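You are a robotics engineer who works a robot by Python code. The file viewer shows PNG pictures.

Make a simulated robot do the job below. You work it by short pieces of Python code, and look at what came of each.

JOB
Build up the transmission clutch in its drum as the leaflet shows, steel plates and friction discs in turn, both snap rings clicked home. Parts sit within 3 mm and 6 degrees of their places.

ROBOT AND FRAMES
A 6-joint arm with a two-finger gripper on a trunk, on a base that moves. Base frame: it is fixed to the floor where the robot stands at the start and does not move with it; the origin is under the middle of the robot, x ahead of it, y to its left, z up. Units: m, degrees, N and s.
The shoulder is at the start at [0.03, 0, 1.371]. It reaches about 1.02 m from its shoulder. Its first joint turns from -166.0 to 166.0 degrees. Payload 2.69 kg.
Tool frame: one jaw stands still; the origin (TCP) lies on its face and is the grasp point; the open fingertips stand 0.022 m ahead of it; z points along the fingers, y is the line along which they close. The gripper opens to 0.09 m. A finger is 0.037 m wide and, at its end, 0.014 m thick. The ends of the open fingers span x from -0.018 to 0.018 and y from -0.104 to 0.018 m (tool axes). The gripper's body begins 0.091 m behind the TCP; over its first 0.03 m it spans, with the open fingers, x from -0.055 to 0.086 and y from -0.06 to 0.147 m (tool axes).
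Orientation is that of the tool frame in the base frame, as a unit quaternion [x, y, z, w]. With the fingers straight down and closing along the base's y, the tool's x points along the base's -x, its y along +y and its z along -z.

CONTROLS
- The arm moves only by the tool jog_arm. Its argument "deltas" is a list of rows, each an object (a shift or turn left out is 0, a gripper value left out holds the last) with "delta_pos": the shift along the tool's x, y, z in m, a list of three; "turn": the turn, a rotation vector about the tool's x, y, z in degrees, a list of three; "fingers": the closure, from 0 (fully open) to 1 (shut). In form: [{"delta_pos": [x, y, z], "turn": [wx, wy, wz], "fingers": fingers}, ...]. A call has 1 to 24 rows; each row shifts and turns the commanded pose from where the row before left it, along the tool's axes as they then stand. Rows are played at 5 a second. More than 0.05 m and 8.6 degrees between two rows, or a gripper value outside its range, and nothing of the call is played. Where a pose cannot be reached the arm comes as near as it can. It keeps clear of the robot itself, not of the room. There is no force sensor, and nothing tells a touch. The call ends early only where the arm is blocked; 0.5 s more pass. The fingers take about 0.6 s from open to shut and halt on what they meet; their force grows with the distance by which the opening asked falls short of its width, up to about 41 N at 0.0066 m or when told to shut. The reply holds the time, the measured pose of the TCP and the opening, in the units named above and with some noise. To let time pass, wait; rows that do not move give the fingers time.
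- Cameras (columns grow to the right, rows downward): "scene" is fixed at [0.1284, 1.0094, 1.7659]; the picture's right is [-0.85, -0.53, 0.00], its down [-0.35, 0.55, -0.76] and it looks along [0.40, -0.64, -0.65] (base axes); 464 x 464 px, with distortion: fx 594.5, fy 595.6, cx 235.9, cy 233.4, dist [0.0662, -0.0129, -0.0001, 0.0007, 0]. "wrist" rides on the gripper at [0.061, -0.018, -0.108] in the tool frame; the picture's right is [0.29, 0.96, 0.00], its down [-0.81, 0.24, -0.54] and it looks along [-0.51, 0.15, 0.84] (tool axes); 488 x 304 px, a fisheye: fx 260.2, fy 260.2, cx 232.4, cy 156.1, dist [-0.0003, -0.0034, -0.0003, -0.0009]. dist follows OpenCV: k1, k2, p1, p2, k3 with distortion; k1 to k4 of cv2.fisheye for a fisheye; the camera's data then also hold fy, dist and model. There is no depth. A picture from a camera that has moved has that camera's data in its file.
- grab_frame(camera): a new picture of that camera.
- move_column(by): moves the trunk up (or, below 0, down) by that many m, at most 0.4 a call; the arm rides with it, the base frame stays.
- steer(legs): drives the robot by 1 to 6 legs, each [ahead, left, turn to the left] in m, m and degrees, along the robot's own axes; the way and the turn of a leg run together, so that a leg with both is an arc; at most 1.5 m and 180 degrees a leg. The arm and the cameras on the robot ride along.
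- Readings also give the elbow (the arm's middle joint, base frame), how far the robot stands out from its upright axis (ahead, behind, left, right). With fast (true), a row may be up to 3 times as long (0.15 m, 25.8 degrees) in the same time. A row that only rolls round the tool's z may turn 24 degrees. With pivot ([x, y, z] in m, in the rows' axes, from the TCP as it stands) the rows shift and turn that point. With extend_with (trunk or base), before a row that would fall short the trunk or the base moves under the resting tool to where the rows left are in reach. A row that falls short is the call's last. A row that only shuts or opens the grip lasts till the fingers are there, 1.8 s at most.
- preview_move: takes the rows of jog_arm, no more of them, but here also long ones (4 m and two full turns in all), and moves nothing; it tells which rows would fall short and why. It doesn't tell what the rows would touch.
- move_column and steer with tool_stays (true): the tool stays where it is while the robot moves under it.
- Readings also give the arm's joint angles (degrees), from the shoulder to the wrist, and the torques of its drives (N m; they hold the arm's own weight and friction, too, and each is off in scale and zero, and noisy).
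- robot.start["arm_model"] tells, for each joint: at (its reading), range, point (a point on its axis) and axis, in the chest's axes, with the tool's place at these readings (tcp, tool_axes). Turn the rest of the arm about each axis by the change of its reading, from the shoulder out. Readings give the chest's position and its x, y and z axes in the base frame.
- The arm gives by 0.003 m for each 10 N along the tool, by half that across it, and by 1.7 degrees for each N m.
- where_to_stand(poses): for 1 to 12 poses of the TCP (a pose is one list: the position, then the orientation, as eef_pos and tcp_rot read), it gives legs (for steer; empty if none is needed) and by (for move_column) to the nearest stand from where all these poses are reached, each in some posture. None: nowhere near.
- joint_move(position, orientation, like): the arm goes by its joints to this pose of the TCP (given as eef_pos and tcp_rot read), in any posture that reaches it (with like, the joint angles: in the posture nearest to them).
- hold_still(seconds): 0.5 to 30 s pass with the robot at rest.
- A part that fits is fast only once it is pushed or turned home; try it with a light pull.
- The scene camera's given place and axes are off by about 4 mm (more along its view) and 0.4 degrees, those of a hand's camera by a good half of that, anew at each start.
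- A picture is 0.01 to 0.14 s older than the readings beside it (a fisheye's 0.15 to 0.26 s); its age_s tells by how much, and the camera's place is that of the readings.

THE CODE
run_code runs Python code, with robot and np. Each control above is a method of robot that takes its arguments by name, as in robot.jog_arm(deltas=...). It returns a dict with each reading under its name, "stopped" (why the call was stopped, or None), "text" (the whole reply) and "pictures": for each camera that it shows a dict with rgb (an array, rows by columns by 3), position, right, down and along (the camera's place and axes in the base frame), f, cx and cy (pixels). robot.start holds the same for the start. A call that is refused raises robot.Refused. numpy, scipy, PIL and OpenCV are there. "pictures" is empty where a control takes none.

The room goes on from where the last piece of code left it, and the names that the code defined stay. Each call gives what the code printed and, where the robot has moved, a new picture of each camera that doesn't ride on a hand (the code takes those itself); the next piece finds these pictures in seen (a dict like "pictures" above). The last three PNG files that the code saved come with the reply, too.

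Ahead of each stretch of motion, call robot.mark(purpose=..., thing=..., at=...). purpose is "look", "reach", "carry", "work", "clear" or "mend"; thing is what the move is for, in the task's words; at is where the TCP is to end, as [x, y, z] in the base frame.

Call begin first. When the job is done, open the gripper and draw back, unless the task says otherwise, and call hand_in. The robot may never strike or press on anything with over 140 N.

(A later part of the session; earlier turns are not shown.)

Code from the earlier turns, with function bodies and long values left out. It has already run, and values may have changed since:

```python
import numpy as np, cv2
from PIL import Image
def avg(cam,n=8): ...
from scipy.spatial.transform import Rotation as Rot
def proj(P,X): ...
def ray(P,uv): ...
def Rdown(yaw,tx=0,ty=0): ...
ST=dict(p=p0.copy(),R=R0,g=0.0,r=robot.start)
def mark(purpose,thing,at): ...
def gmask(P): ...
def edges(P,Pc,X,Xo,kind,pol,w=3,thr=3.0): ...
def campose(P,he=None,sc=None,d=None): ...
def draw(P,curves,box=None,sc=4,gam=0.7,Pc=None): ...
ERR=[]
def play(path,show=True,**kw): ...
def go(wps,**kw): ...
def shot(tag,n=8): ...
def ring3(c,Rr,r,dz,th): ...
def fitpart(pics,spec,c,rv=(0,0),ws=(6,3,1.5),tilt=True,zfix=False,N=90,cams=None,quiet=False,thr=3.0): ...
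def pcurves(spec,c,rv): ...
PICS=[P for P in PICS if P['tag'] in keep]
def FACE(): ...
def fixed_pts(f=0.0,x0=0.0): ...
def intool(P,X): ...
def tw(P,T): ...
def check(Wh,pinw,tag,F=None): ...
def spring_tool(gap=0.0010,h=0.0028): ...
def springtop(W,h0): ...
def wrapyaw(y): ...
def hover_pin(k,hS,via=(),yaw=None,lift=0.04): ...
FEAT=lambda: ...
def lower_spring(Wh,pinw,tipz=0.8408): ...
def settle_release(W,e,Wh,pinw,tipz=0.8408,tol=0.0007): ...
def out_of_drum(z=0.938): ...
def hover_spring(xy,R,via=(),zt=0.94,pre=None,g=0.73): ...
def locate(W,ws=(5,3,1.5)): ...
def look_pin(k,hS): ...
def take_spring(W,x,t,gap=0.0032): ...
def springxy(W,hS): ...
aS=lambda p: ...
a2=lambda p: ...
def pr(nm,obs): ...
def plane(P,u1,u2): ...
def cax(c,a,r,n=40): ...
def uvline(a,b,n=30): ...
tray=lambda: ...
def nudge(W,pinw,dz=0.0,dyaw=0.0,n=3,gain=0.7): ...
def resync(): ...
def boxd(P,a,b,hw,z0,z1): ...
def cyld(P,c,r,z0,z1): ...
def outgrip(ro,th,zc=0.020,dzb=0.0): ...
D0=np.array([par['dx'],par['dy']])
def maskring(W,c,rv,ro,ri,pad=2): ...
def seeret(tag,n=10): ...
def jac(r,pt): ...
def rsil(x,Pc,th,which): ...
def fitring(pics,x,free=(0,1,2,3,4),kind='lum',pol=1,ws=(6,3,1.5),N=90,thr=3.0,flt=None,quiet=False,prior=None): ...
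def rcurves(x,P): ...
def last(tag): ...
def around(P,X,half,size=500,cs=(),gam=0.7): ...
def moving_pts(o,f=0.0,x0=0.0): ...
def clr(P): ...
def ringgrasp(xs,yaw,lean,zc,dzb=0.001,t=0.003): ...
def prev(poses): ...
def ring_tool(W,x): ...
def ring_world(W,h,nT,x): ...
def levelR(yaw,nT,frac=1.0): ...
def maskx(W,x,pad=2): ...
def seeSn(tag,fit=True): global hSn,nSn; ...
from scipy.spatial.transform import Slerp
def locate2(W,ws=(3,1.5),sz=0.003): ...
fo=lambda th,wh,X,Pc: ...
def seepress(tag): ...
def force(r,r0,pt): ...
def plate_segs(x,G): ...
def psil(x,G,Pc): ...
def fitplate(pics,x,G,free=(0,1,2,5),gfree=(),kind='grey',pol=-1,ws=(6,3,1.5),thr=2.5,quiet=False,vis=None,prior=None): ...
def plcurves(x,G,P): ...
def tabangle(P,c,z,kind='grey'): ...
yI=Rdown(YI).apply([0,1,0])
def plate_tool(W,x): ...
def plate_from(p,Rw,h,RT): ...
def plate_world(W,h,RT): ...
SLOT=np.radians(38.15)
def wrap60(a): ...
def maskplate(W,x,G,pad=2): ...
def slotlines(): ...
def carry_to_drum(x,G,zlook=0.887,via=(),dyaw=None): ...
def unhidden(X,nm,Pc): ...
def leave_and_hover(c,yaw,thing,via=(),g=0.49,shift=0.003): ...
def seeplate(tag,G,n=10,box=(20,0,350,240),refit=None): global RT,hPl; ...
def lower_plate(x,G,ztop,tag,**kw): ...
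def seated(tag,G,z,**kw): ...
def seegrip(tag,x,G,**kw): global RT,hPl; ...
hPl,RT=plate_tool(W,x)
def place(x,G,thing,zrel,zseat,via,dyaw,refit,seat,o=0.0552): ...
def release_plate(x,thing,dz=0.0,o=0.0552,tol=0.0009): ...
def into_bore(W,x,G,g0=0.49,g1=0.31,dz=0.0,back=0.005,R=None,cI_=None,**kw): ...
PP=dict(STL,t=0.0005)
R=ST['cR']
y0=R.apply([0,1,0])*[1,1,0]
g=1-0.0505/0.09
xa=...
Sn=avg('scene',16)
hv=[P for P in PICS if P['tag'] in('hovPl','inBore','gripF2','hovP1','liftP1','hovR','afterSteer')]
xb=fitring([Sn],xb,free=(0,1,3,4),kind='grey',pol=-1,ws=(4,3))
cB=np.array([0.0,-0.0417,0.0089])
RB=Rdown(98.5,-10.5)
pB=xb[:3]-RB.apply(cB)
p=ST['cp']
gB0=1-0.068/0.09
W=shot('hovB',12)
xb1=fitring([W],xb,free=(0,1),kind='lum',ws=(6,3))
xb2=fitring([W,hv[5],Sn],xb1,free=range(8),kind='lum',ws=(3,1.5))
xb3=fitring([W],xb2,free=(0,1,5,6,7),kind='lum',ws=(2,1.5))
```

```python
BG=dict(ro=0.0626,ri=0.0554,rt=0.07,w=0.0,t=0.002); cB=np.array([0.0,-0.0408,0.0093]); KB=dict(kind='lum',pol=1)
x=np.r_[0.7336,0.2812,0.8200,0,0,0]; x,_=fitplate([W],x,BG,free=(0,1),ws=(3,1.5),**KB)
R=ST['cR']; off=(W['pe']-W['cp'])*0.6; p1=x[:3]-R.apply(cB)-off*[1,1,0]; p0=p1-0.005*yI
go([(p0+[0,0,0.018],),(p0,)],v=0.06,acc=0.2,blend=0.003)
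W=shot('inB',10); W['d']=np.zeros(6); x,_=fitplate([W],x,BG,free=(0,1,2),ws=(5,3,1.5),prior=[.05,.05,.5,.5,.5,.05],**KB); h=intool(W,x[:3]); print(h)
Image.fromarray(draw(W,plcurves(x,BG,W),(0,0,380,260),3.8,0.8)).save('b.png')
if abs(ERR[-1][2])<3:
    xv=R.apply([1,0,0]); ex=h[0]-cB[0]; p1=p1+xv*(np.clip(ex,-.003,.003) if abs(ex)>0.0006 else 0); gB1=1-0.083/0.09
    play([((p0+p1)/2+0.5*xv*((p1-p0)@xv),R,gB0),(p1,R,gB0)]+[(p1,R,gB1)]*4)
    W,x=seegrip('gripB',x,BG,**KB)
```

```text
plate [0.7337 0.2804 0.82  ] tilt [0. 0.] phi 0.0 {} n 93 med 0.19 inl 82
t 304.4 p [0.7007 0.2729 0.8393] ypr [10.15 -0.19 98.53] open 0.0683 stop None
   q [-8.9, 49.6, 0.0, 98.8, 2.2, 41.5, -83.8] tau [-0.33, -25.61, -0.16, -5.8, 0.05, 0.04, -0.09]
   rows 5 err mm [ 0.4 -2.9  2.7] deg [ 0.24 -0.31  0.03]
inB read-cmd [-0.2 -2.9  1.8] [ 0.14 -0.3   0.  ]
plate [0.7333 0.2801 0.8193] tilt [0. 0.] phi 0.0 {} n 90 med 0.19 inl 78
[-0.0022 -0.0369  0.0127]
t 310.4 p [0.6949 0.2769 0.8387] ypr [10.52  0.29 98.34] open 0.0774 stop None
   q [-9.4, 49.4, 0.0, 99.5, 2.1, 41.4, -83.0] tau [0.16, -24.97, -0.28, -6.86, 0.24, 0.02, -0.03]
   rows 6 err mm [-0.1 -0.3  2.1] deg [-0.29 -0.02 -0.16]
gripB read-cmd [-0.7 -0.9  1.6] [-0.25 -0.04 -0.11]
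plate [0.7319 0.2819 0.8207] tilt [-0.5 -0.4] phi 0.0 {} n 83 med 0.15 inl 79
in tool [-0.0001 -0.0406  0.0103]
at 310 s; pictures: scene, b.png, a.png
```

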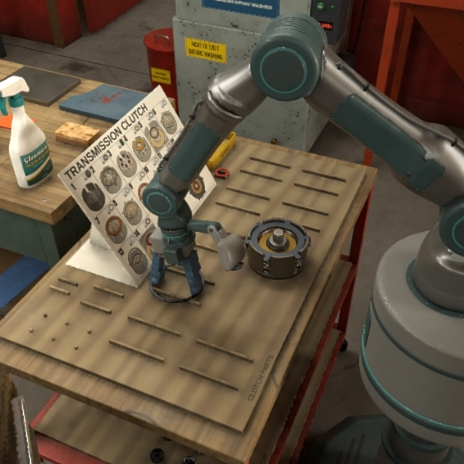

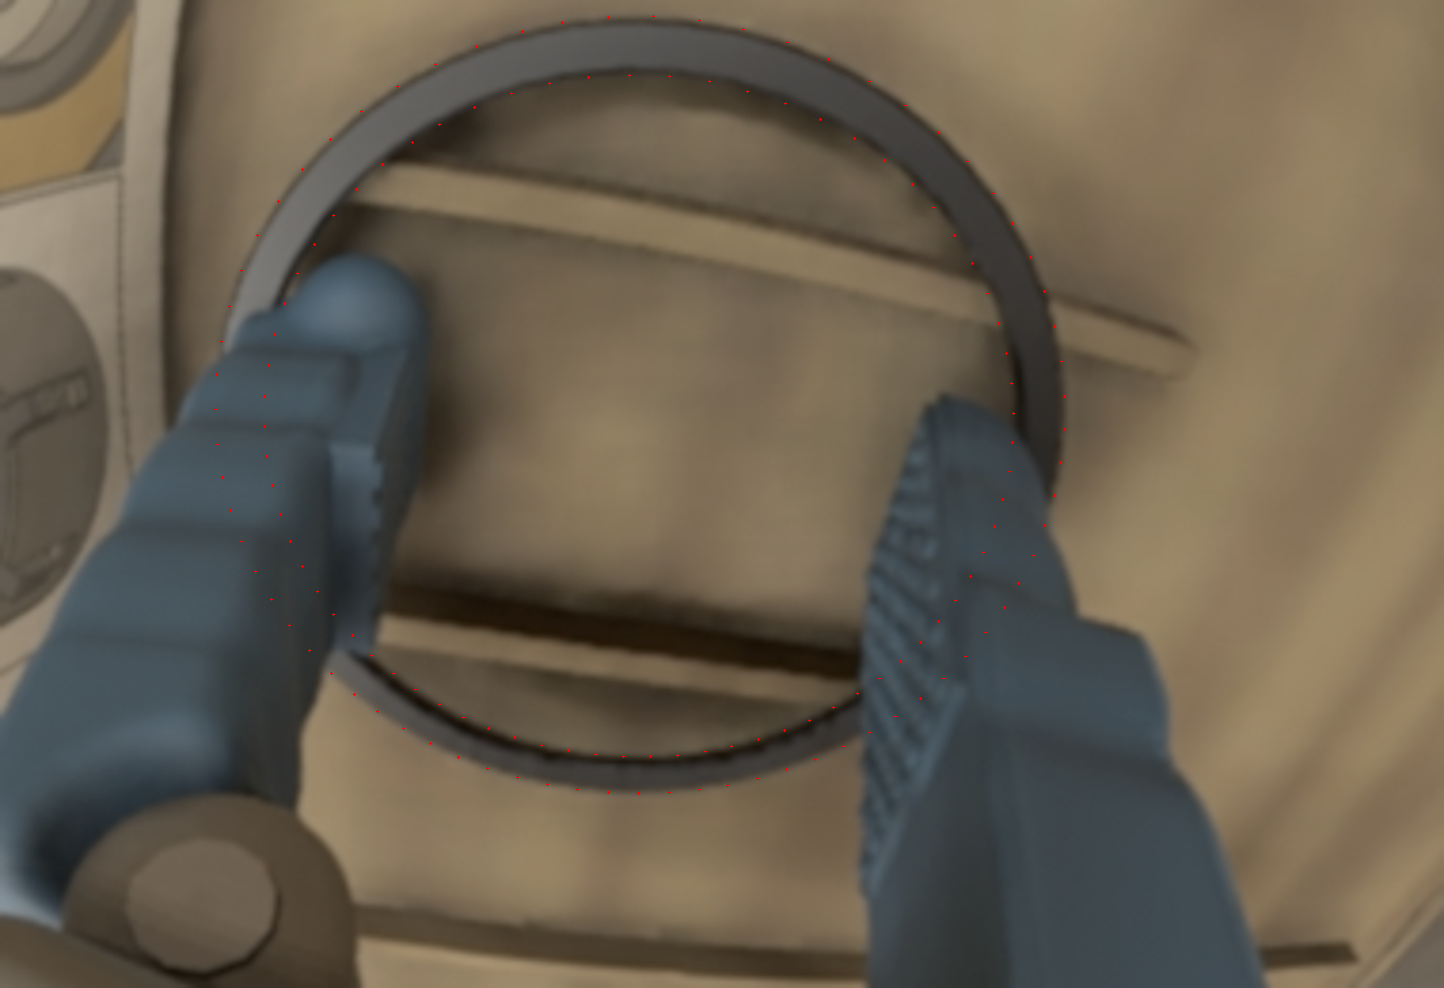

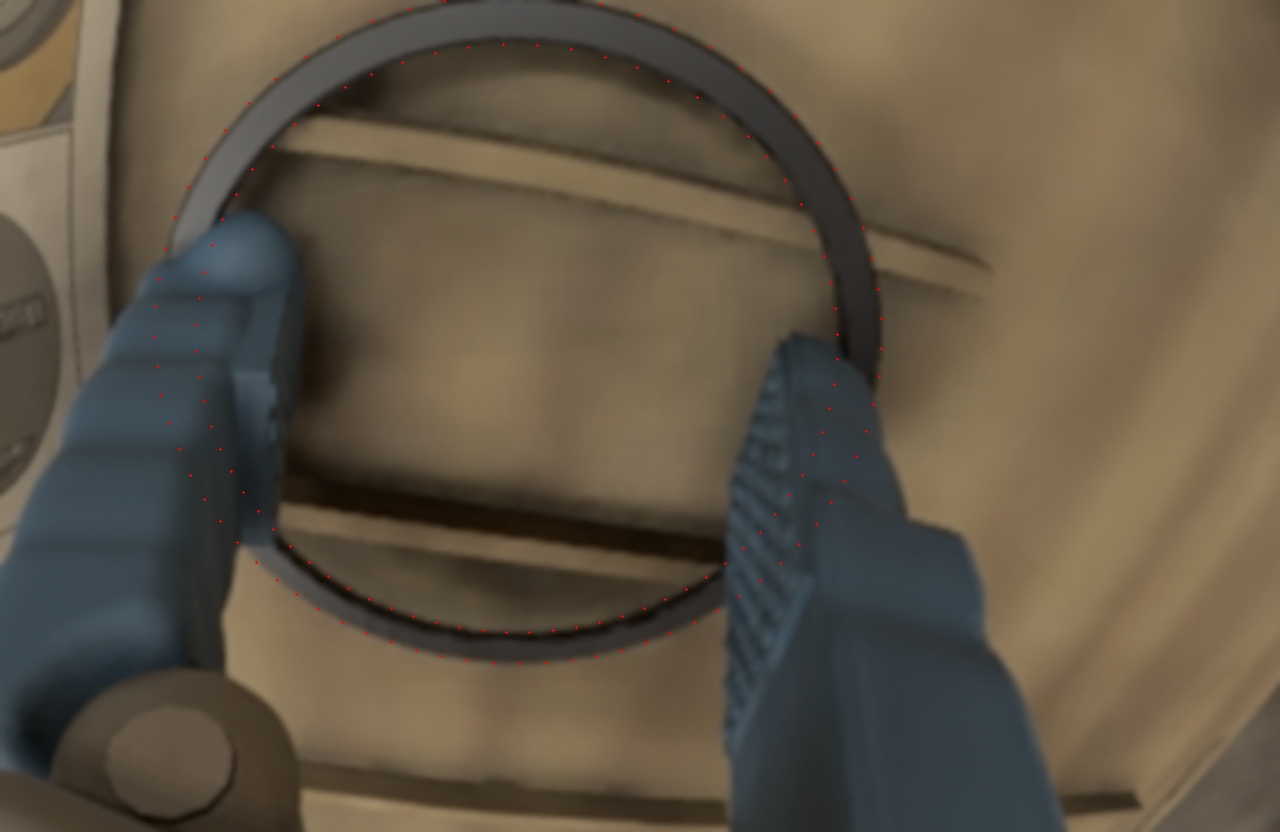

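```python
CT=D0.copy(); p=ST['cp']
mark('carry','large snap ring',np.r_[CT,0.877]-ST['cR'].apply(hPl))
carry_to_drum(x,BG,zlook=0.887,via=[(p+[0,0,0.05],),(p+[-0.035,-0.04,0.1],)],dyaw=0.0)
W,x=seeplate('overB',BG,refit=KB,box=(0,0,350,240))
```

```text
t 314.1 p [0.5472 0.0819 0.9078] ypr [10.51  0.13 98.32] open 0.0774 stop None
   q [11.9, 28.0, 0.0, 132.0, -4.8, 30.2, -98.3] tau [0.53, -17.97, 0.45, -4.68, 0.06, 0.26, 0.02]
   rows 14 err mm [-0.  -0.8  3.3] deg [-0.13 -0.01 -0.18]
overB read-cmd [-0.3 -1.3  2.6] [-0.13  0.04 -0.14]
plate [0.5848 0.0869 0.8893] tilt [-0.1 -0. ] phi -0.03 {} n 56 med 0.15 inl 47
   shift in grip mm [ 0.1 -0.3  0.2] [-0.2 -0.3 -0. ]
locate d [-0.1  0.3 -1. ] n [24, 80] med 0.46
locate2 d [-0.   0.3 -1.8] [-0.01 -0.01  0.  ] n [30, 50] med 0.41
part [0.5845 0.0873 0.8878] target-part mm [0.3 1.1] tab err deg -21.82 tilt [-0.4 -0.3]
at 314 s; pictures: scene, a.png
```

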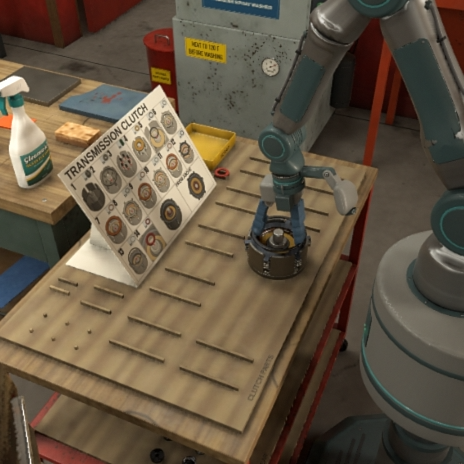

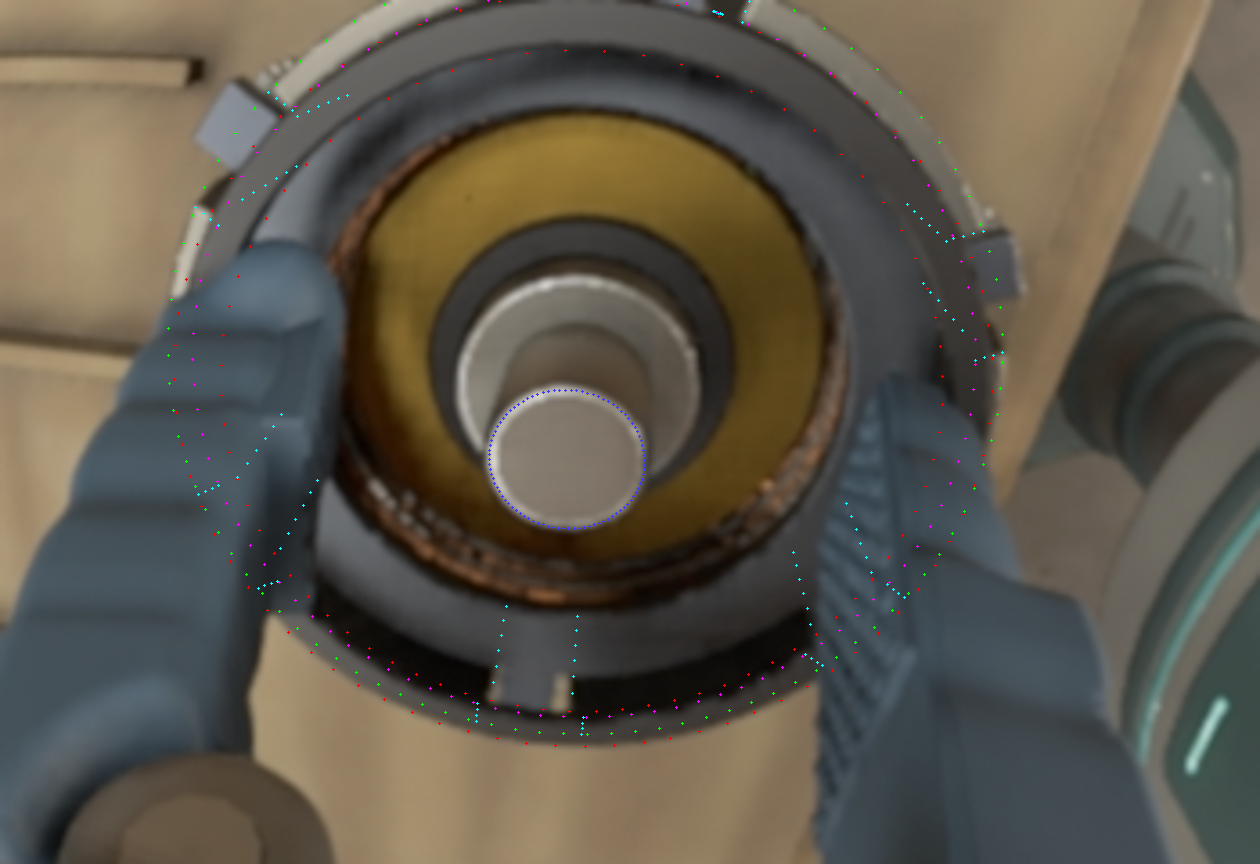

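```python
x[2]-=W['d'][2]*0.7
W,x=lower_plate(x,BG,0.8772,'inB2',refit=KB,box=(0,0,350,240)); print(force(ST['r'],[0.5,-19.0,0,-4.6,0.06,0.24,0.03],[*D0,0.87]))
Image.fromarray(draw(W,[],(20,0,320,230),4.6,0.7)).save('b.png')
```

```text
t 315.0 p [0.5467 0.0831 0.8965] ypr [ 9.27 -0.04 98.54] open 0.0774 stop None
   q [11.9, 29.0, 0.0, 132.6, -4.5, 27.4, -98.6] tau [1.0, -15.96, 0.41, -4.49, 0.13, -0.1, 0.22]
   rows 3 err mm [-0.8 -0.6  3.8] deg [ 0.22 -1.21  0.04]
inB2 read-cmd [-1.5 -0.9  4.2] [ 0.21 -1.21  0.07]
plate [0.584  0.0896 0.8812] tilt [-2.1 -1.7] phi 0.17 {} n 47 med 0.36 inl 31
   shift in grip mm [-1.1 -0.  -1. ] [-0.1  2.   0.4]
locate d [ 0.6  1.  -0.5] n [14, 27, 80] med 0.51
locate2 d [ 0.6  1.  -0.6] [-0.01 -0.    0.  ] n [17, 34, 50] med 0.43
part [0.5846 0.0896 0.8796] target-part mm [ 0.3 -1.2] tab err deg -22.02 tilt [-0.  -1.5]
[-1.5  1.7  8.3]
at 315 s; pictures: scene, a.png, b.png
```

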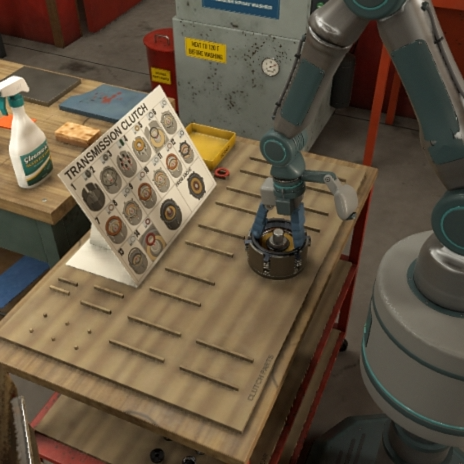

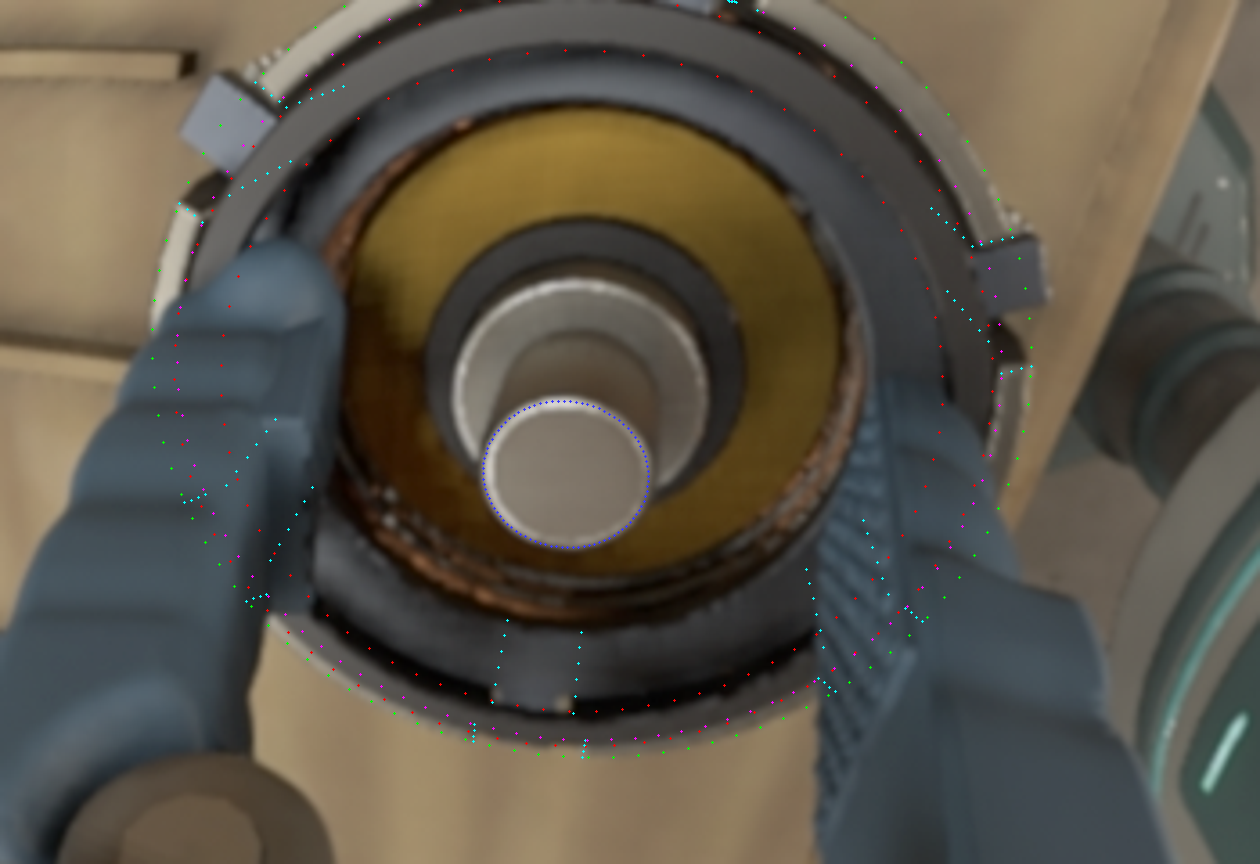

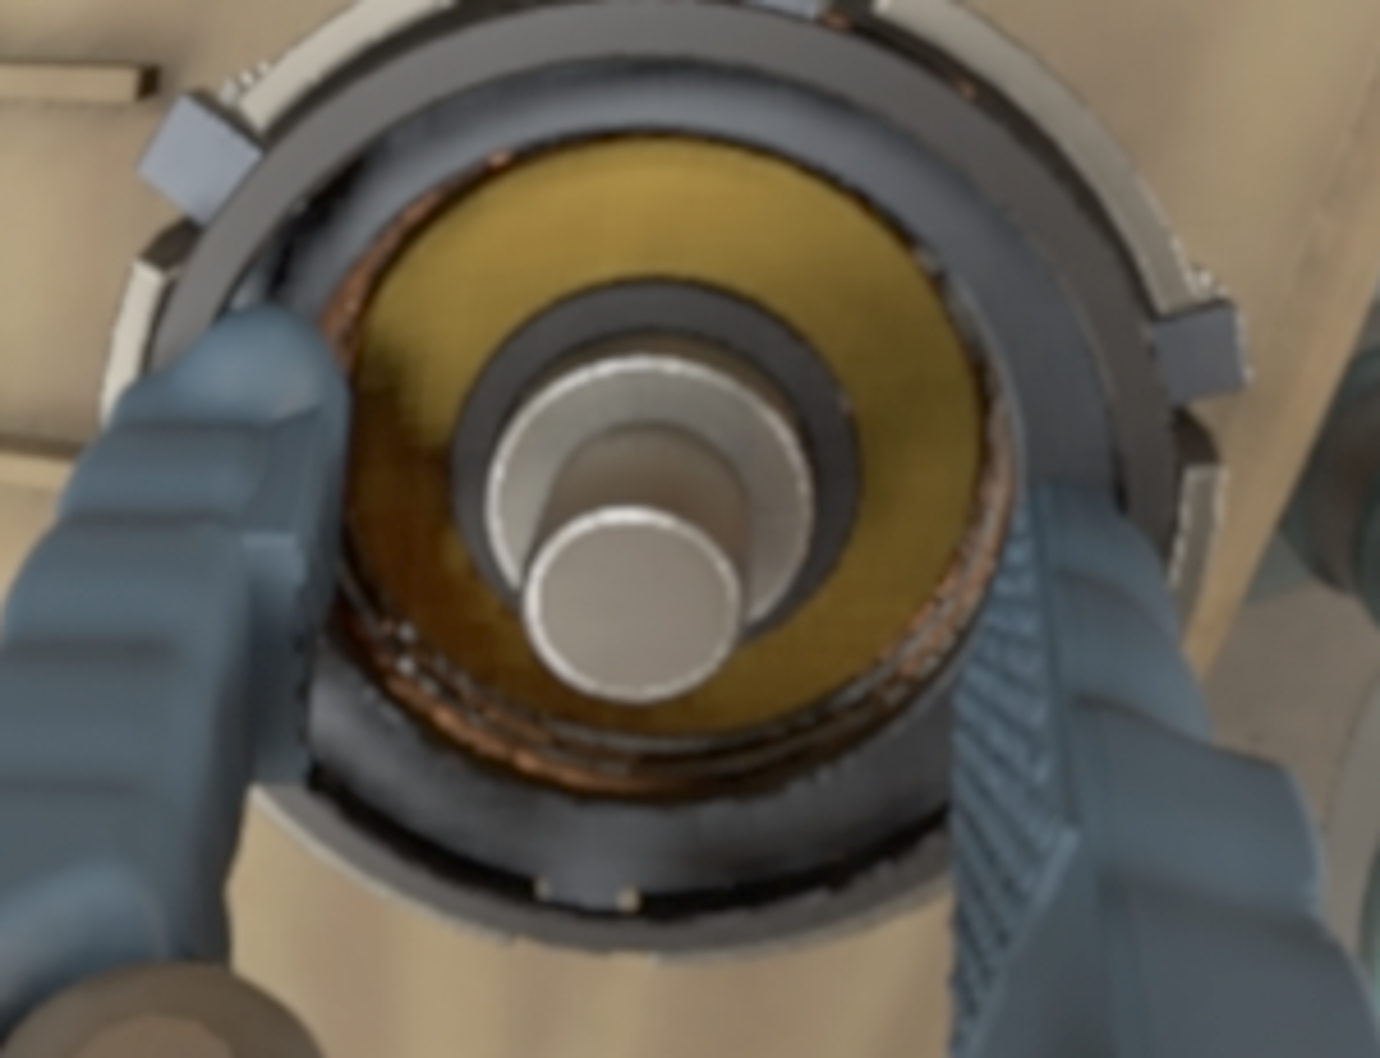

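```python
p=ST['cp']; R=Rdown(98.5,-8.6); c=p+ST['cR'].apply(hPl)+[0.0003,-0.0014,0.0012]; g=ST['g']
play([(c+[0,0.001,0.001]-R.apply(hPl),R,g),(c+[0,0,0.0006]-R.apply(hPl),R,g),(c-R.apply(hPl),R,g)])
W,x=seeplate('inB3',BG,n=14,box=(0,0,350,240)); print(force(ST['r'],[0.5,-19.0,0,-4.6,0.06,0.24,0.03],[*D0,0.87]))
Image.fromarray(draw(W,[],(20,0,320,230),4.6,0.7)).save('b.png')
```

```text
t 315.8 p [0.5461 0.0826 0.895 ] ypr [ 7.97  0.06 98.54] open 0.0774 stop None
   q [12.2, 28.7, 0.0, 133.6, -4.5, 25.4, -99.1] tau [0.77, -16.13, -0.3, -4.12, -0.03, -0.42, 0.1]
   rows 3 err mm [-1.1  0.4  2.4] deg [ 0.04 -0.63  0.04]
inB3 read-cmd [-1.3 -0.6  2.5] [-0.03 -0.55  0.15]
locate d [ 0.5  1.2 -0.5] n [9, 41, 80] med 0.52
locate2 d [ 0.6  1.1 -0.5] [-0.   -0.01  0.  ] n [10, 45, 50] med 0.45
part [0.5848 0.0886 0.8788] target-part mm [ 0.  -0.2] tab err deg -22.1 tilt [ 0.  -2.8]
[-2.7  1.1 10.5]
at 316 s; pictures: scene, a.png, b.png
```

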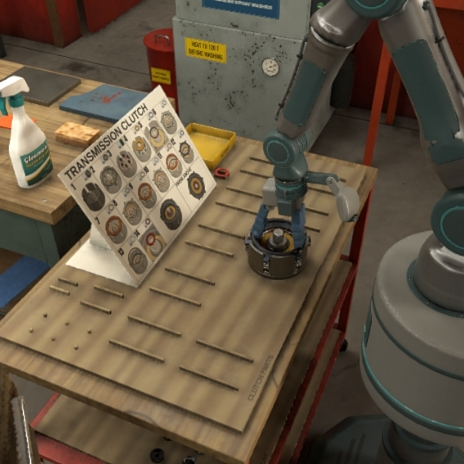

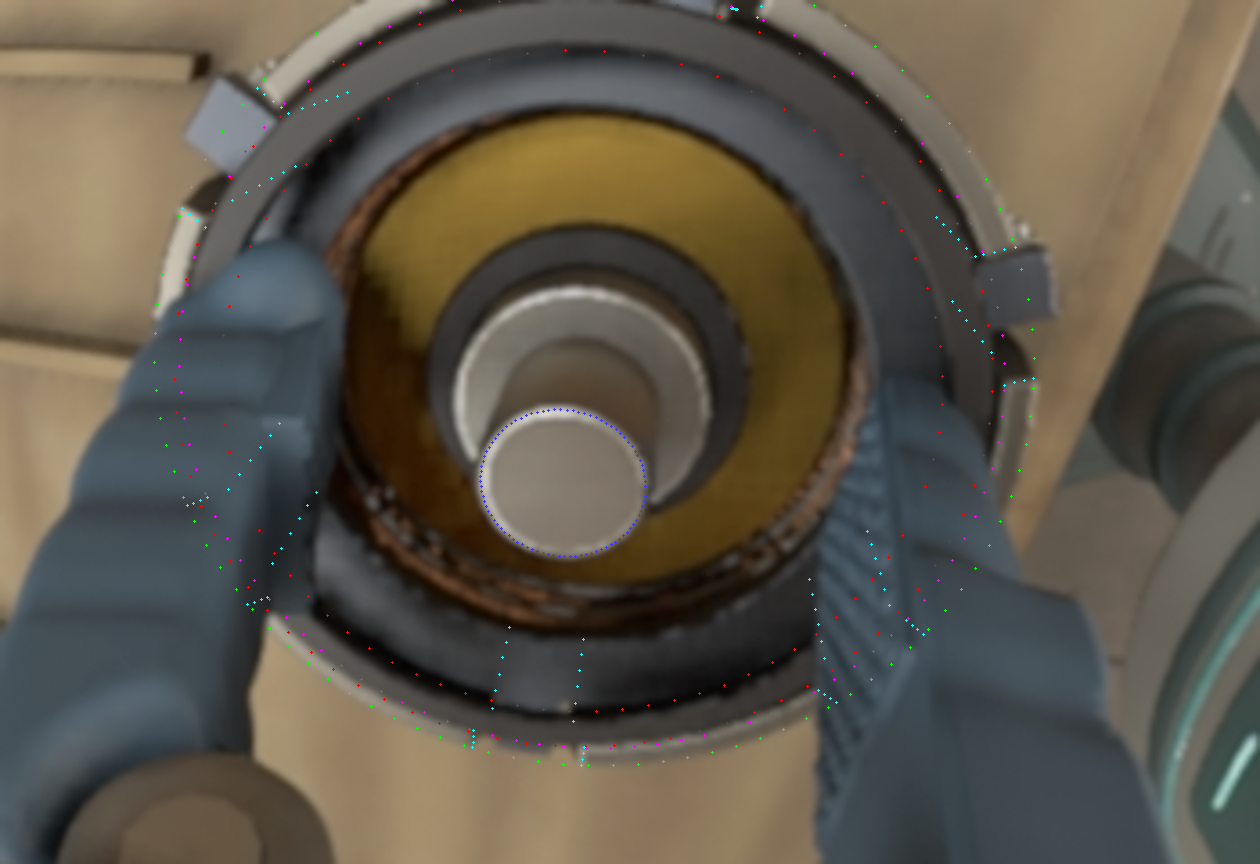

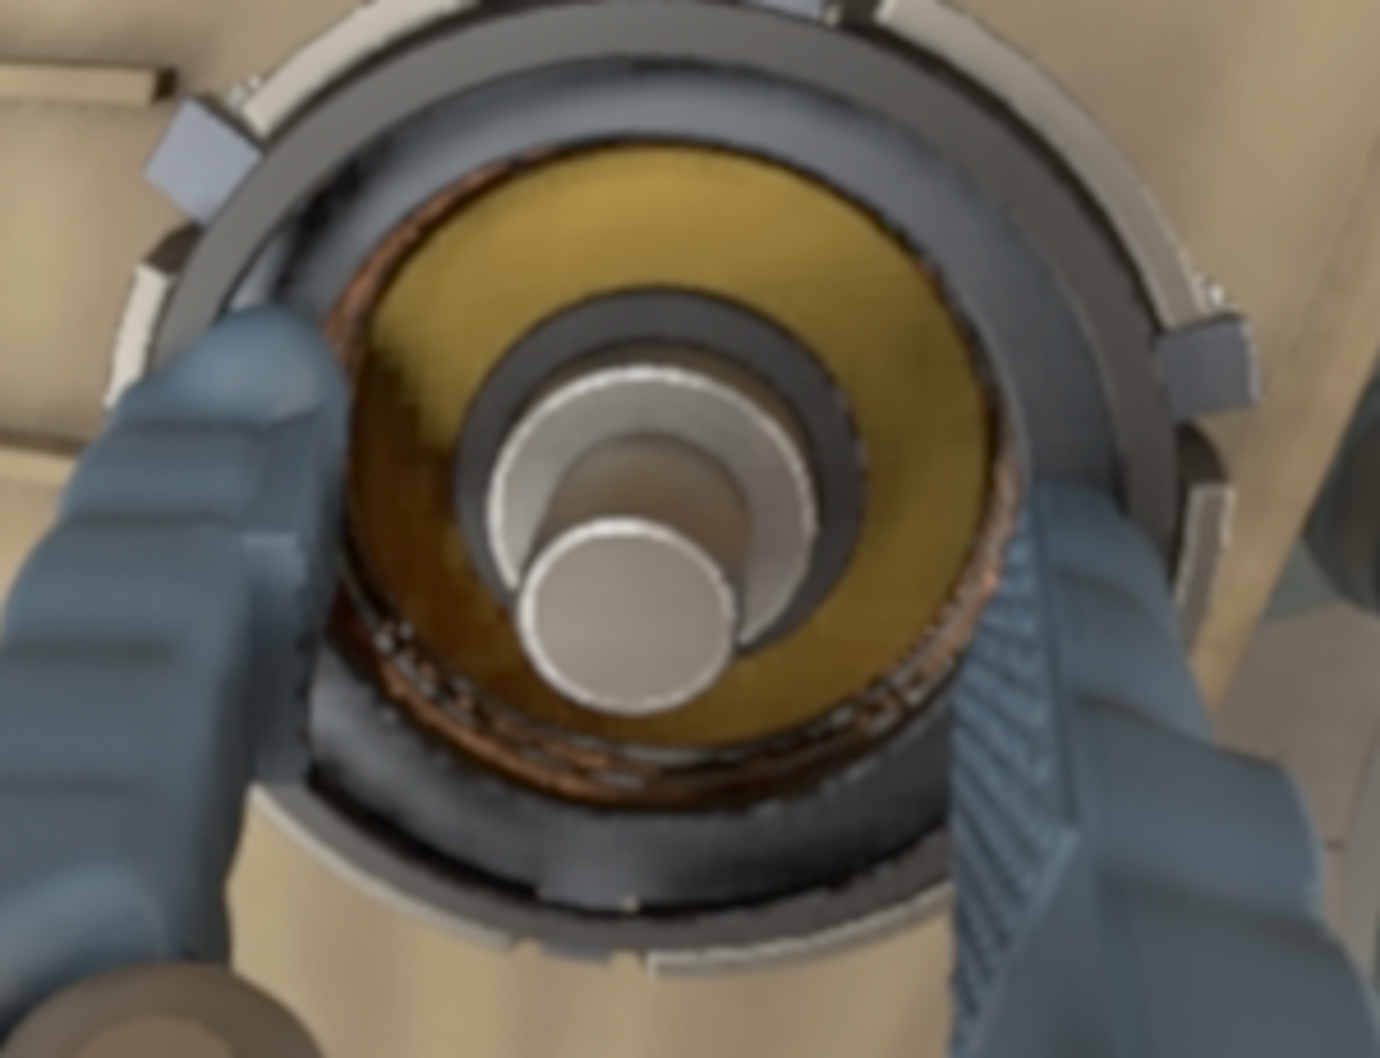

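```python
p=ST['cp']; R=ST['cR']; y0=R.apply([0,1,0])*[1,1,0]; g=1-0.0725/0.09
play([(p+[0,0,0.002],R,ST['g']),(p+[0,0,0.0026],R,g),(p+[0,0,0.0036],R,g),(p+[0,0,0.004]-0.0015*y0,R,g),(p+[0,0,0.004]-0.003*y0,R,g)])
W=shot('relB',14); W['d']=np.zeros(6); locate(W,ws=(6,3)); locate2(W)
x0=np.r_[D0,0.873,0,0,0]
Image.fromarray(draw(W,plcurves(x0,BG,W),(20,0,330,230),4.6,0.7)).save('b.png')
```

```text
t 317.7 p [0.5499 0.083  0.8971] ypr [ 8.62  0.03 98.21] open 0.0722 stop None
   q [12.1, 28.9, 0.0, 132.7, -4.7, 26.7, -98.4] tau [1.02, -17.56, 0.38, -4.55, 0.07, 0.38, 0.01]
   rows 5 err mm [-0.3  0.4  0.5] deg [-0.03  0.01 -0.29]
relB read-cmd [-1.1 -0.7  0.5] [-0.12  0.05 -0.25]
locate d [ 1.2  0.3 -0.6] n [50, 57, 80] med 0.45
locate2 d [ 1.1  0.3 -0.6] [-0.    0.02  0.  ] n [62, 47, 50] med 0.38
at 318 s; pictures: scene, b.png
```

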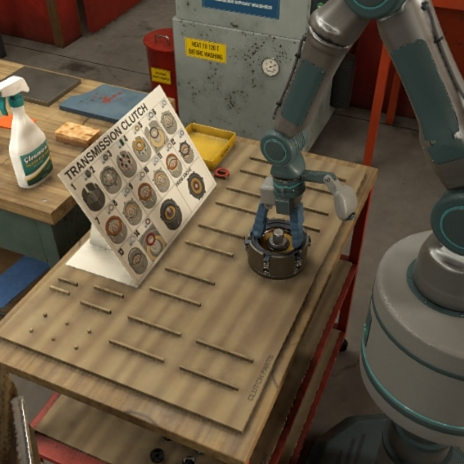

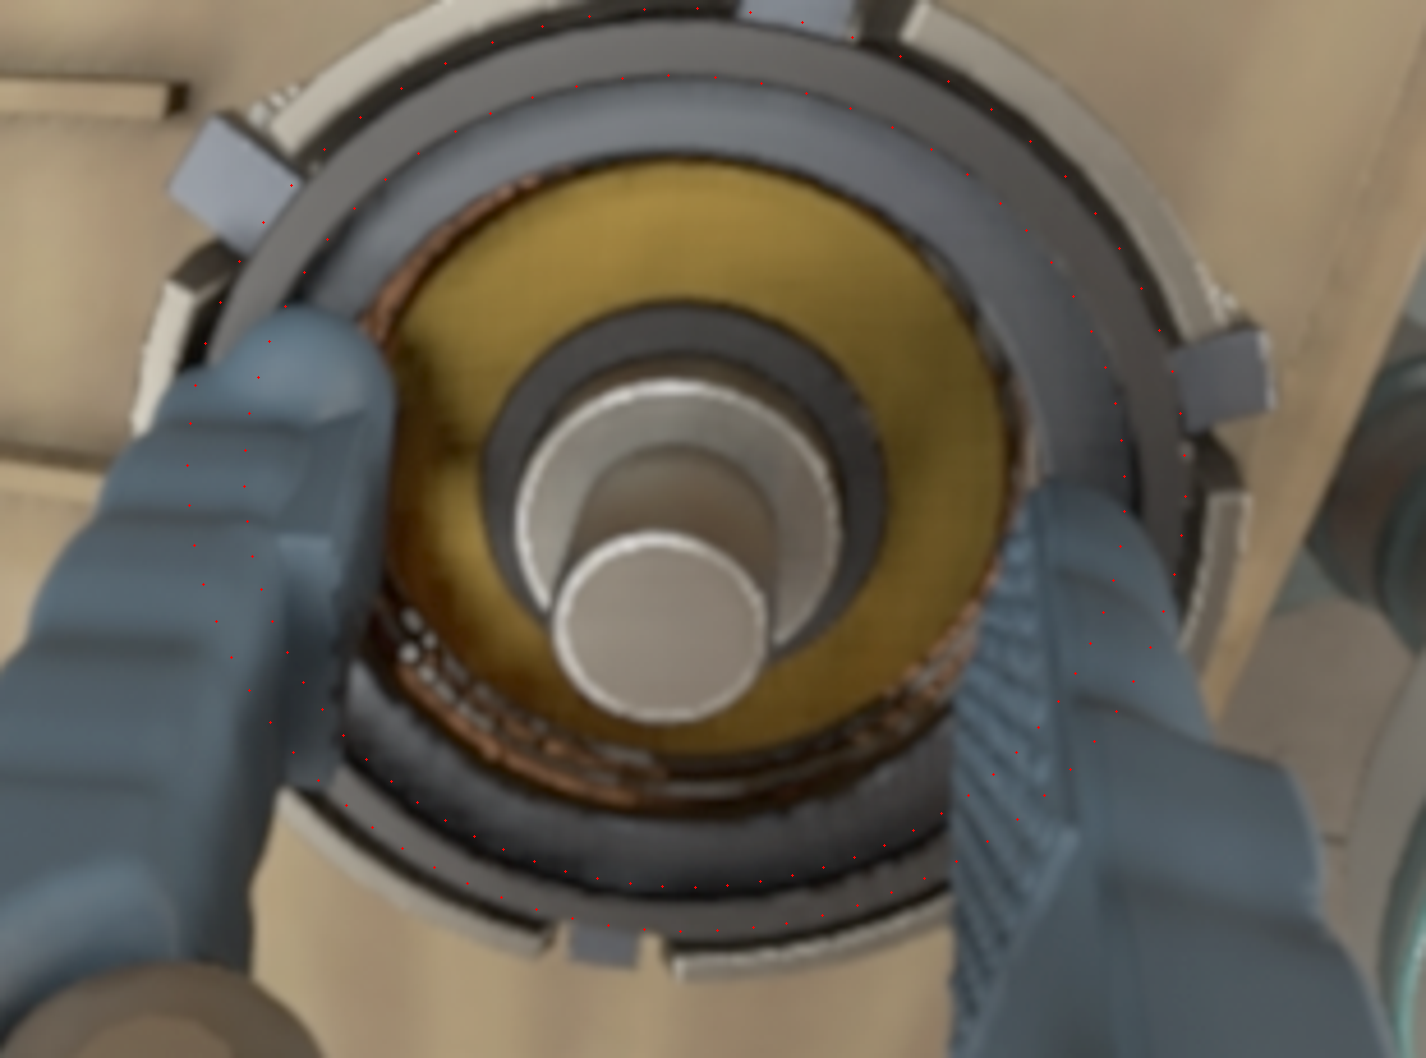

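```python
def fitbig(W,z0=0.8735,show='b.png'):
    spec=[(0.0615,0,'lum',-1,lambda th,dd:np.abs((np.degrees(th)-8.15+30)%60-30)<21),(0.0565,0,'lum',1,lambda th,dd:dd>0.085),(0.0560,0,'blue',-1,lambda th,dd:dd<0.02)]
    c,rv=fitpart([W],spec,[*D0,z0],tilt=True,ws=(2.5,1.5,1.5),N=180,thr=2.0)
    c2,_=fitpart([W],spec,c,tilt=False,ws=(1.5,),N=180,thr=2.0)
    if show: Image.fromarray(draw(W,pcurves(spec[:2],c,rv),(20,0,330,230),4.6,0.7)).save(show)
    return c,rv
cb,rvb=fitbig(W)
Wi=last('inB3'); xi=plate_world(Wi,hPl,RT); print(xi[:3],np.degrees(xi[3:5])); 
spec=[(0.0615,0,'lum',-1,lambda th,dd:(np.abs((np.degrees(th)-8.15+30)%60-30)<21)&(dd<0.06)),(0.0565,0,'lum',1,lambda th,dd:dd>0.085),(0.0560,0,'blue',-1,lambda th,dd:dd<0.02)]
Wi['mask']=gmask(Wi); ci,rvi=fitpart([Wi],spec,xi[:3],xi[3:5],ws=(2.5,1.5),N=180,thr=2.0)
for o in (0.0774,0.084,0.09):
    M,b=moving_pts(o,FACE(),0.0); print(o,b)
```

```text
fit [0.5837 0.0888 0.8767] tilt deg [-3.21 -2.81] n 154 med 0.46 inl 89
fit [0.5842 0.0885 0.8757] tilt deg [-0. -0.] n 127 med 0.16 inl 85
[0.5848 0.0886 0.8788] [ 0.0103 -2.7701]
fit [0.5844 0.0882 0.8809] tilt deg [-2.2 -4.4] n 112 med 0.34 inl 88
0.0774 [-0.0859  0.0036]
0.084 [-0.0925  0.0004]
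0.09 [-0.0985 -0.003 ]
at 318 s; pictures: b.png
```

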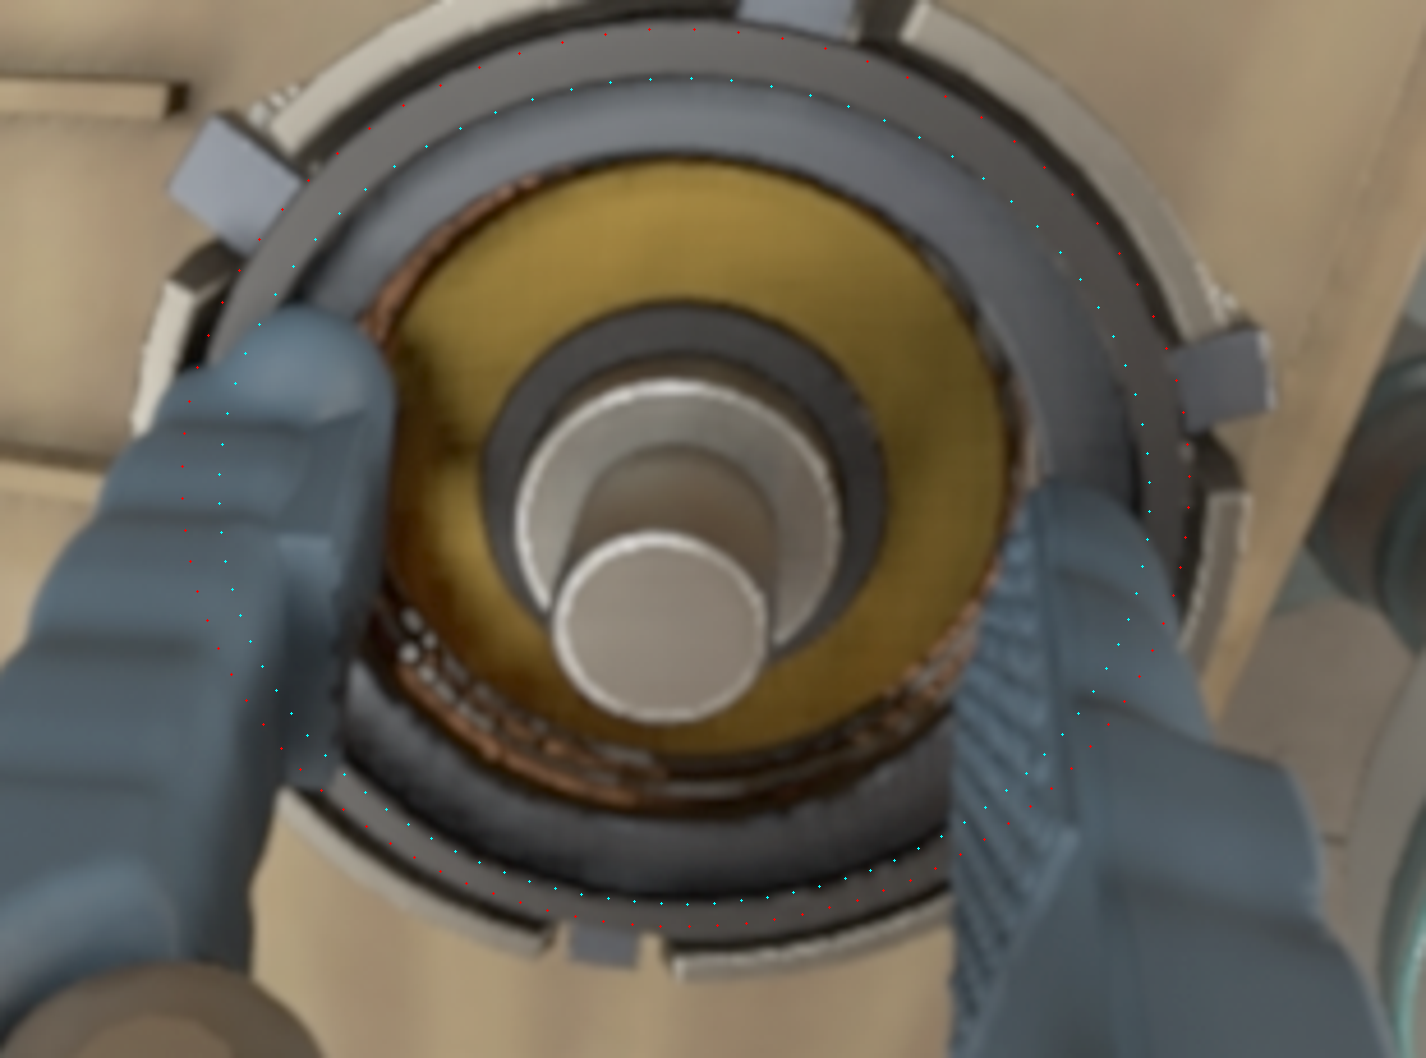

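```python
def edge_r(W,c,rv,r,kind,pol,flt,w=2.5):
    th=np.linspace(0,2*np.pi,180,endpoint=False); Pc=campose(W); Rr=Rot.from_rotvec([rv[0],rv[1],0]); X=ring3(c,Rr,r,0,th)
    u,n,ok=edges(W,Pc,X,ring3(c,Rr,r+.002,0,th),kind,pol,w,2.0); dd=((X-Pc['position'])[:,:2]*np.c_[np.cos(th),np.sin(th)]).sum(1); ok&=flt(th,dd)
    ry=ray(Pc,u); nn=Rr.apply([0,0,1]); Q=Pc['position']+ry*(((np.array(c)-Pc['position'])@nn)/(ry@nn))[:,None]; rr=np.linalg.norm(Q-c,axis=1)
    return np.degrees(th[ok]),rr[ok]*1000
def summ(t,r): return [(int(a),round(float(np.median(r[(t>=a)&(t<a+30)])),1)) for a in range(0,360,30) if ((t>=a)&(t<a+30)).sum()>2]
wall=lambda th,dd:np.abs((np.degrees(th)-8.15+30)%60-30)<21
for P,c,rv in ((Wi,xi[:3],xi[3:5]),(W,np.r_[0.5845,0.0886,0.874],(0,0))):
    print('outer',summ(*edge_r(P,c,rv,0.0622,'lum',-1,wall)))
    print('inner far',summ(*edge_r(P,c,rv,0.056,'lum',1,lambda th,dd:dd>0.07)))
    print('inner near',summ(*edge_r(P,c,rv,0.056,'blue',-1,lambda th,dd:dd<0.04)))
```

```text
outer [(90, 64.6), (120, 61.7), (180, 62.7), (210, 62.5), (240, 62.0), (300, 62.0), (330, 61.6)]
inner far [(30, 56.6), (60, 56.6), (90, 56.0), (120, 55.6)]
inner near [(210, 56.8), (240, 55.2), (270, 54.9), (300, 55.3), (330, 55.2)]
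outer [(30, 62.7), (60, 62.9), (90, 63.1), (120, 63.2), (180, 62.2), (210, 61.9), (240, 61.7), (270, 61.5), (300, 61.5), (330, 61.8)]
inner far [(30, 56.5), (60, 56.6), (90, 55.6), (120, 56.2)]
inner near [(210, 55.2), (240, 55.3), (270, 55.1), (300, 54.8)]
at 318 s; pictures: none, as the robot has not moved
```

```python
def fitbig(W,z0=0.874,show='b.png'):
    spec=[(0.0620,0,'lum',-1,wall),(0.0560,0,'lum',1,lambda th,dd:dd>0.085),(0.0552,0,'blue',-1,lambda th,dd:dd<0.02)]
    c2,_=fitpart([W],spec,[0.5845,0.0887,z0],tilt=False,ws=(2.5,1.5),N=180,thr=2.0)
    c,rv=fitpart([W],spec,c2,tilt=True,ws=(1.5,),N=180,thr=2.0)
    if show: Image.fromarray(draw(W,pcurves(spec[:2],c2,(0,0)),(0,0,330,240),4.4,0.7)).save(show)
    return c2
cb=fitbig(W,show=None)
hPB=np.array([0.0,-0.0469,0.0167]); RPB=Rdown(98.5,-11.3); tgB=np.r_[cb[:2],0.8745]-RPB.apply(hPB)
mark('work','large snap ring',tgB); p=ST['cp']; g=ST['g']; hi=tgB+[0,0,0.004]
Rm_=Slerp([0,1],Rot.concatenate([ST['cR'],RPB]))
path=[(p+[0,0,0.004],ST['cR'],g),(p+[0,0,0.009],Rm_(0.3),g),((p+[0,0,0.010]+hi)/2,Rm_(0.7),g),(hi,RPB,0.0),(hi,RPB,0.0),(hi,RPB,0.0)]
play(path); tauB=ST['r']['joint torques']
W=shot('preB',12); W['d']=np.zeros(6); locate(W,ws=(6,3)); locate2(W); cb=fitbig(W); print('axis in tool',intool(W,cb))
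```

```text
fit [0.5842 0.0889 0.8745] tilt deg [ 0. -0.] n 181 med 0.28 inl 127
fit [0.5841 0.0888 0.8737] tilt deg [ 1.1  -0.18] n 181 med 0.21 inl 142
t 319.0 p [0.5412 0.0811 0.9048] ypr [11.31  0.09 98.16] open 0.0895 stop None
   q [12.0, 28.2, 0.0, 132.2, -5.0, 30.5, -98.1] tau [1.13, -18.57, 0.16, -4.35, 0.06, 0.29, 0.07]
   rows 6 err mm [-0.7 -1.5  0.7] deg [-0.09  0.   -0.34]
preB read-cmd [-0.1 -1.6  0.3] [-0.11 -0.01 -0.25]
locate d [ 0.9  1.2 -0. ] n [48, 48, 80] med 0.5
locate2 d [0.8 1.1 0.1] [0.   0.02 0.  ] n [58, 35, 50] med 0.36
fit [0.5842 0.089  0.8744] tilt deg [ 0. -0.] n 183 med 0.24 inl 127
fit [0.5841 0.0889 0.8735] tilt deg [ 0.96 -0.55] n 183 med 0.28 inl 142
axis in tool [-0.0008 -0.0472  0.0213]
at 319 s; pictures: scene, b.png
```

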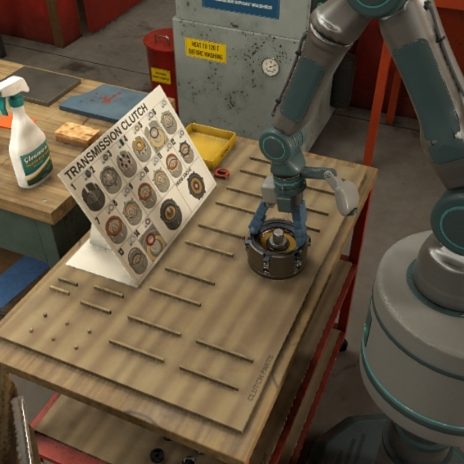

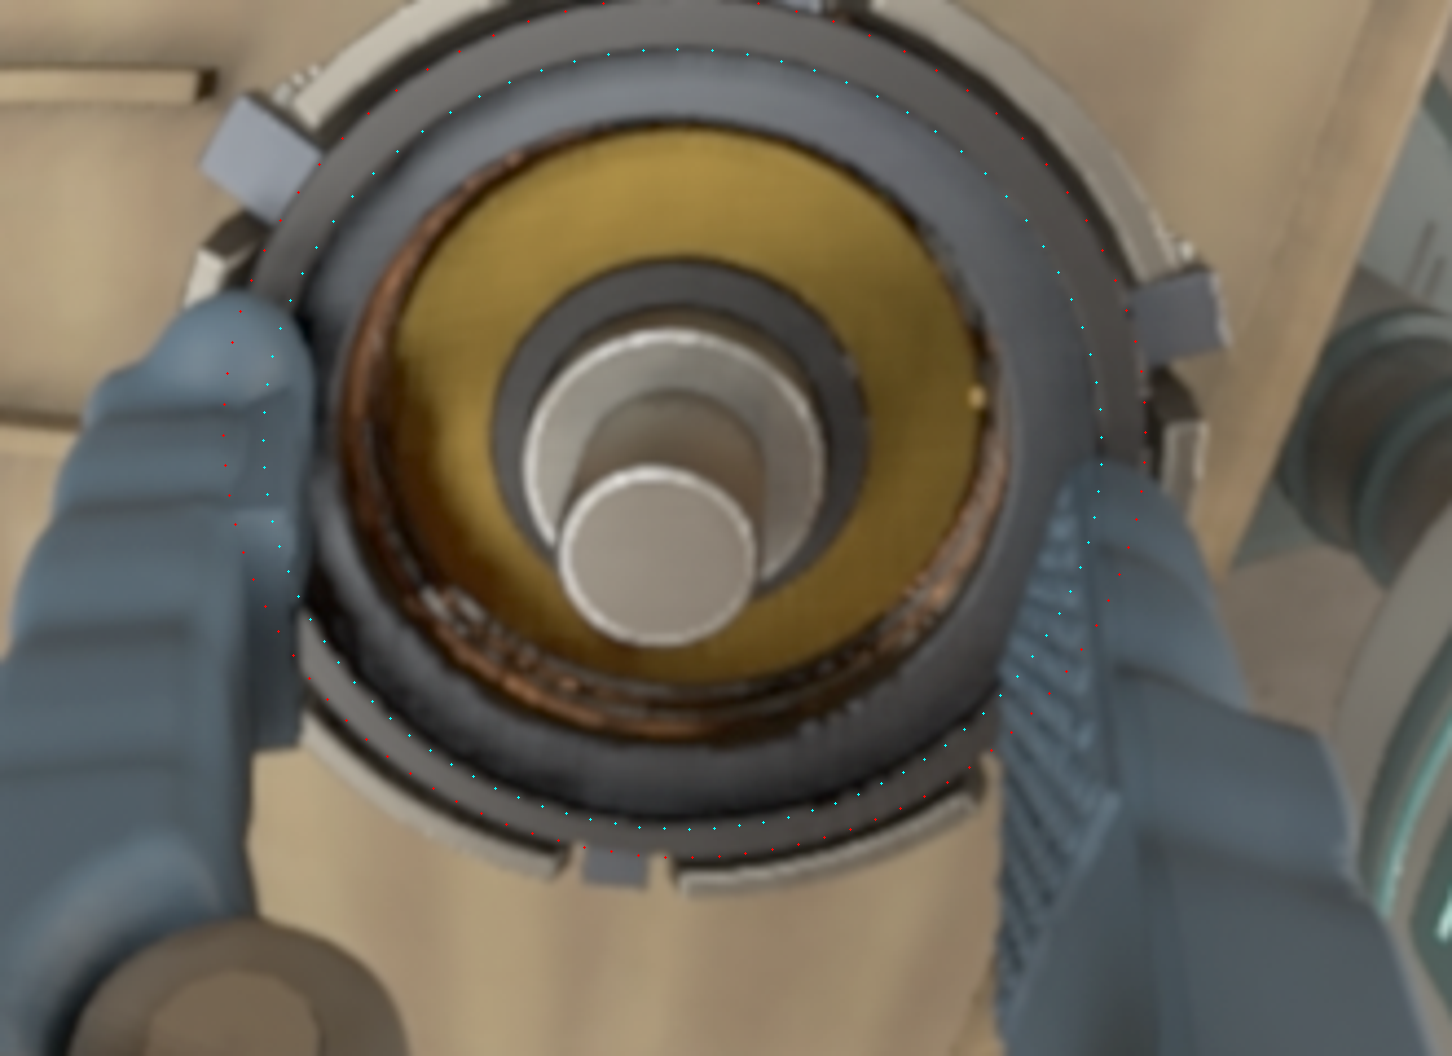

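```python
p=ST['cp']+[0,0.0005,0]; R=ST['cR']; pPreB=p.copy()
play([(p+[0,0,-dz],R,0.0) for dz in (0.002,0.004,0.006,0.0085,0.011,0.0135,0.015,0.015)])
print('force',force(ST['r'],tauB,[*D0,0.874]))
def seebig(tag):
    W=shot(tag,14); W['d']=np.zeros(6); locate(W,ws=(6,3)); locate2(W); cb=fitbig(W,z0=0.8735); print('axis in tool',intool(W,cb),'tips z',tw(W,fixed_pts(FACE(),0))[:,2].min().round(4),tw(W,moving_pts(W['open'],FACE(),0)[0])[:,2].min().round(4)); return W,cb
W,cb=seebig('pressB')
```

```text
t 320.7 p [0.5426 0.0826 0.8994] ypr [ 9.85  0.21 97.99] open 0.0895 stop None
   q [12.0, 28.8, 0.0, 132.8, -4.9, 28.1, -98.0] tau [-0.1, -9.68, -0.08, -3.19, 0.26, -1.22, -0.02]
   rows 8 err mm [ 0.7 -0.5 10.3] deg [ 0.   -1.46 -0.51]
force [-6.3 -2.5 27.7]
pressB read-cmd [ 0.2 -1.2  9.5] [-0.   -1.41 -0.39]
locate d [-0.2  0.8 -0.3] n [46, 51, 80] med 0.49
locate2 d [-0.3  0.7 -0.2] [0.01 0.02 0.  ] n [57, 39, 50] med 0.38
fit [0.5848 0.0891 0.8731] tilt deg [ 0. -0.] n 187 med 0.32 inl 131
fit [0.5846 0.0889 0.8722] tilt deg [ 1.22 -0.29] n 187 med 0.27 inl 146
axis in tool [-0.0004 -0.0471  0.0174] tips z 0.8716 0.8752
at 321 s; pictures: scene, b.png
```

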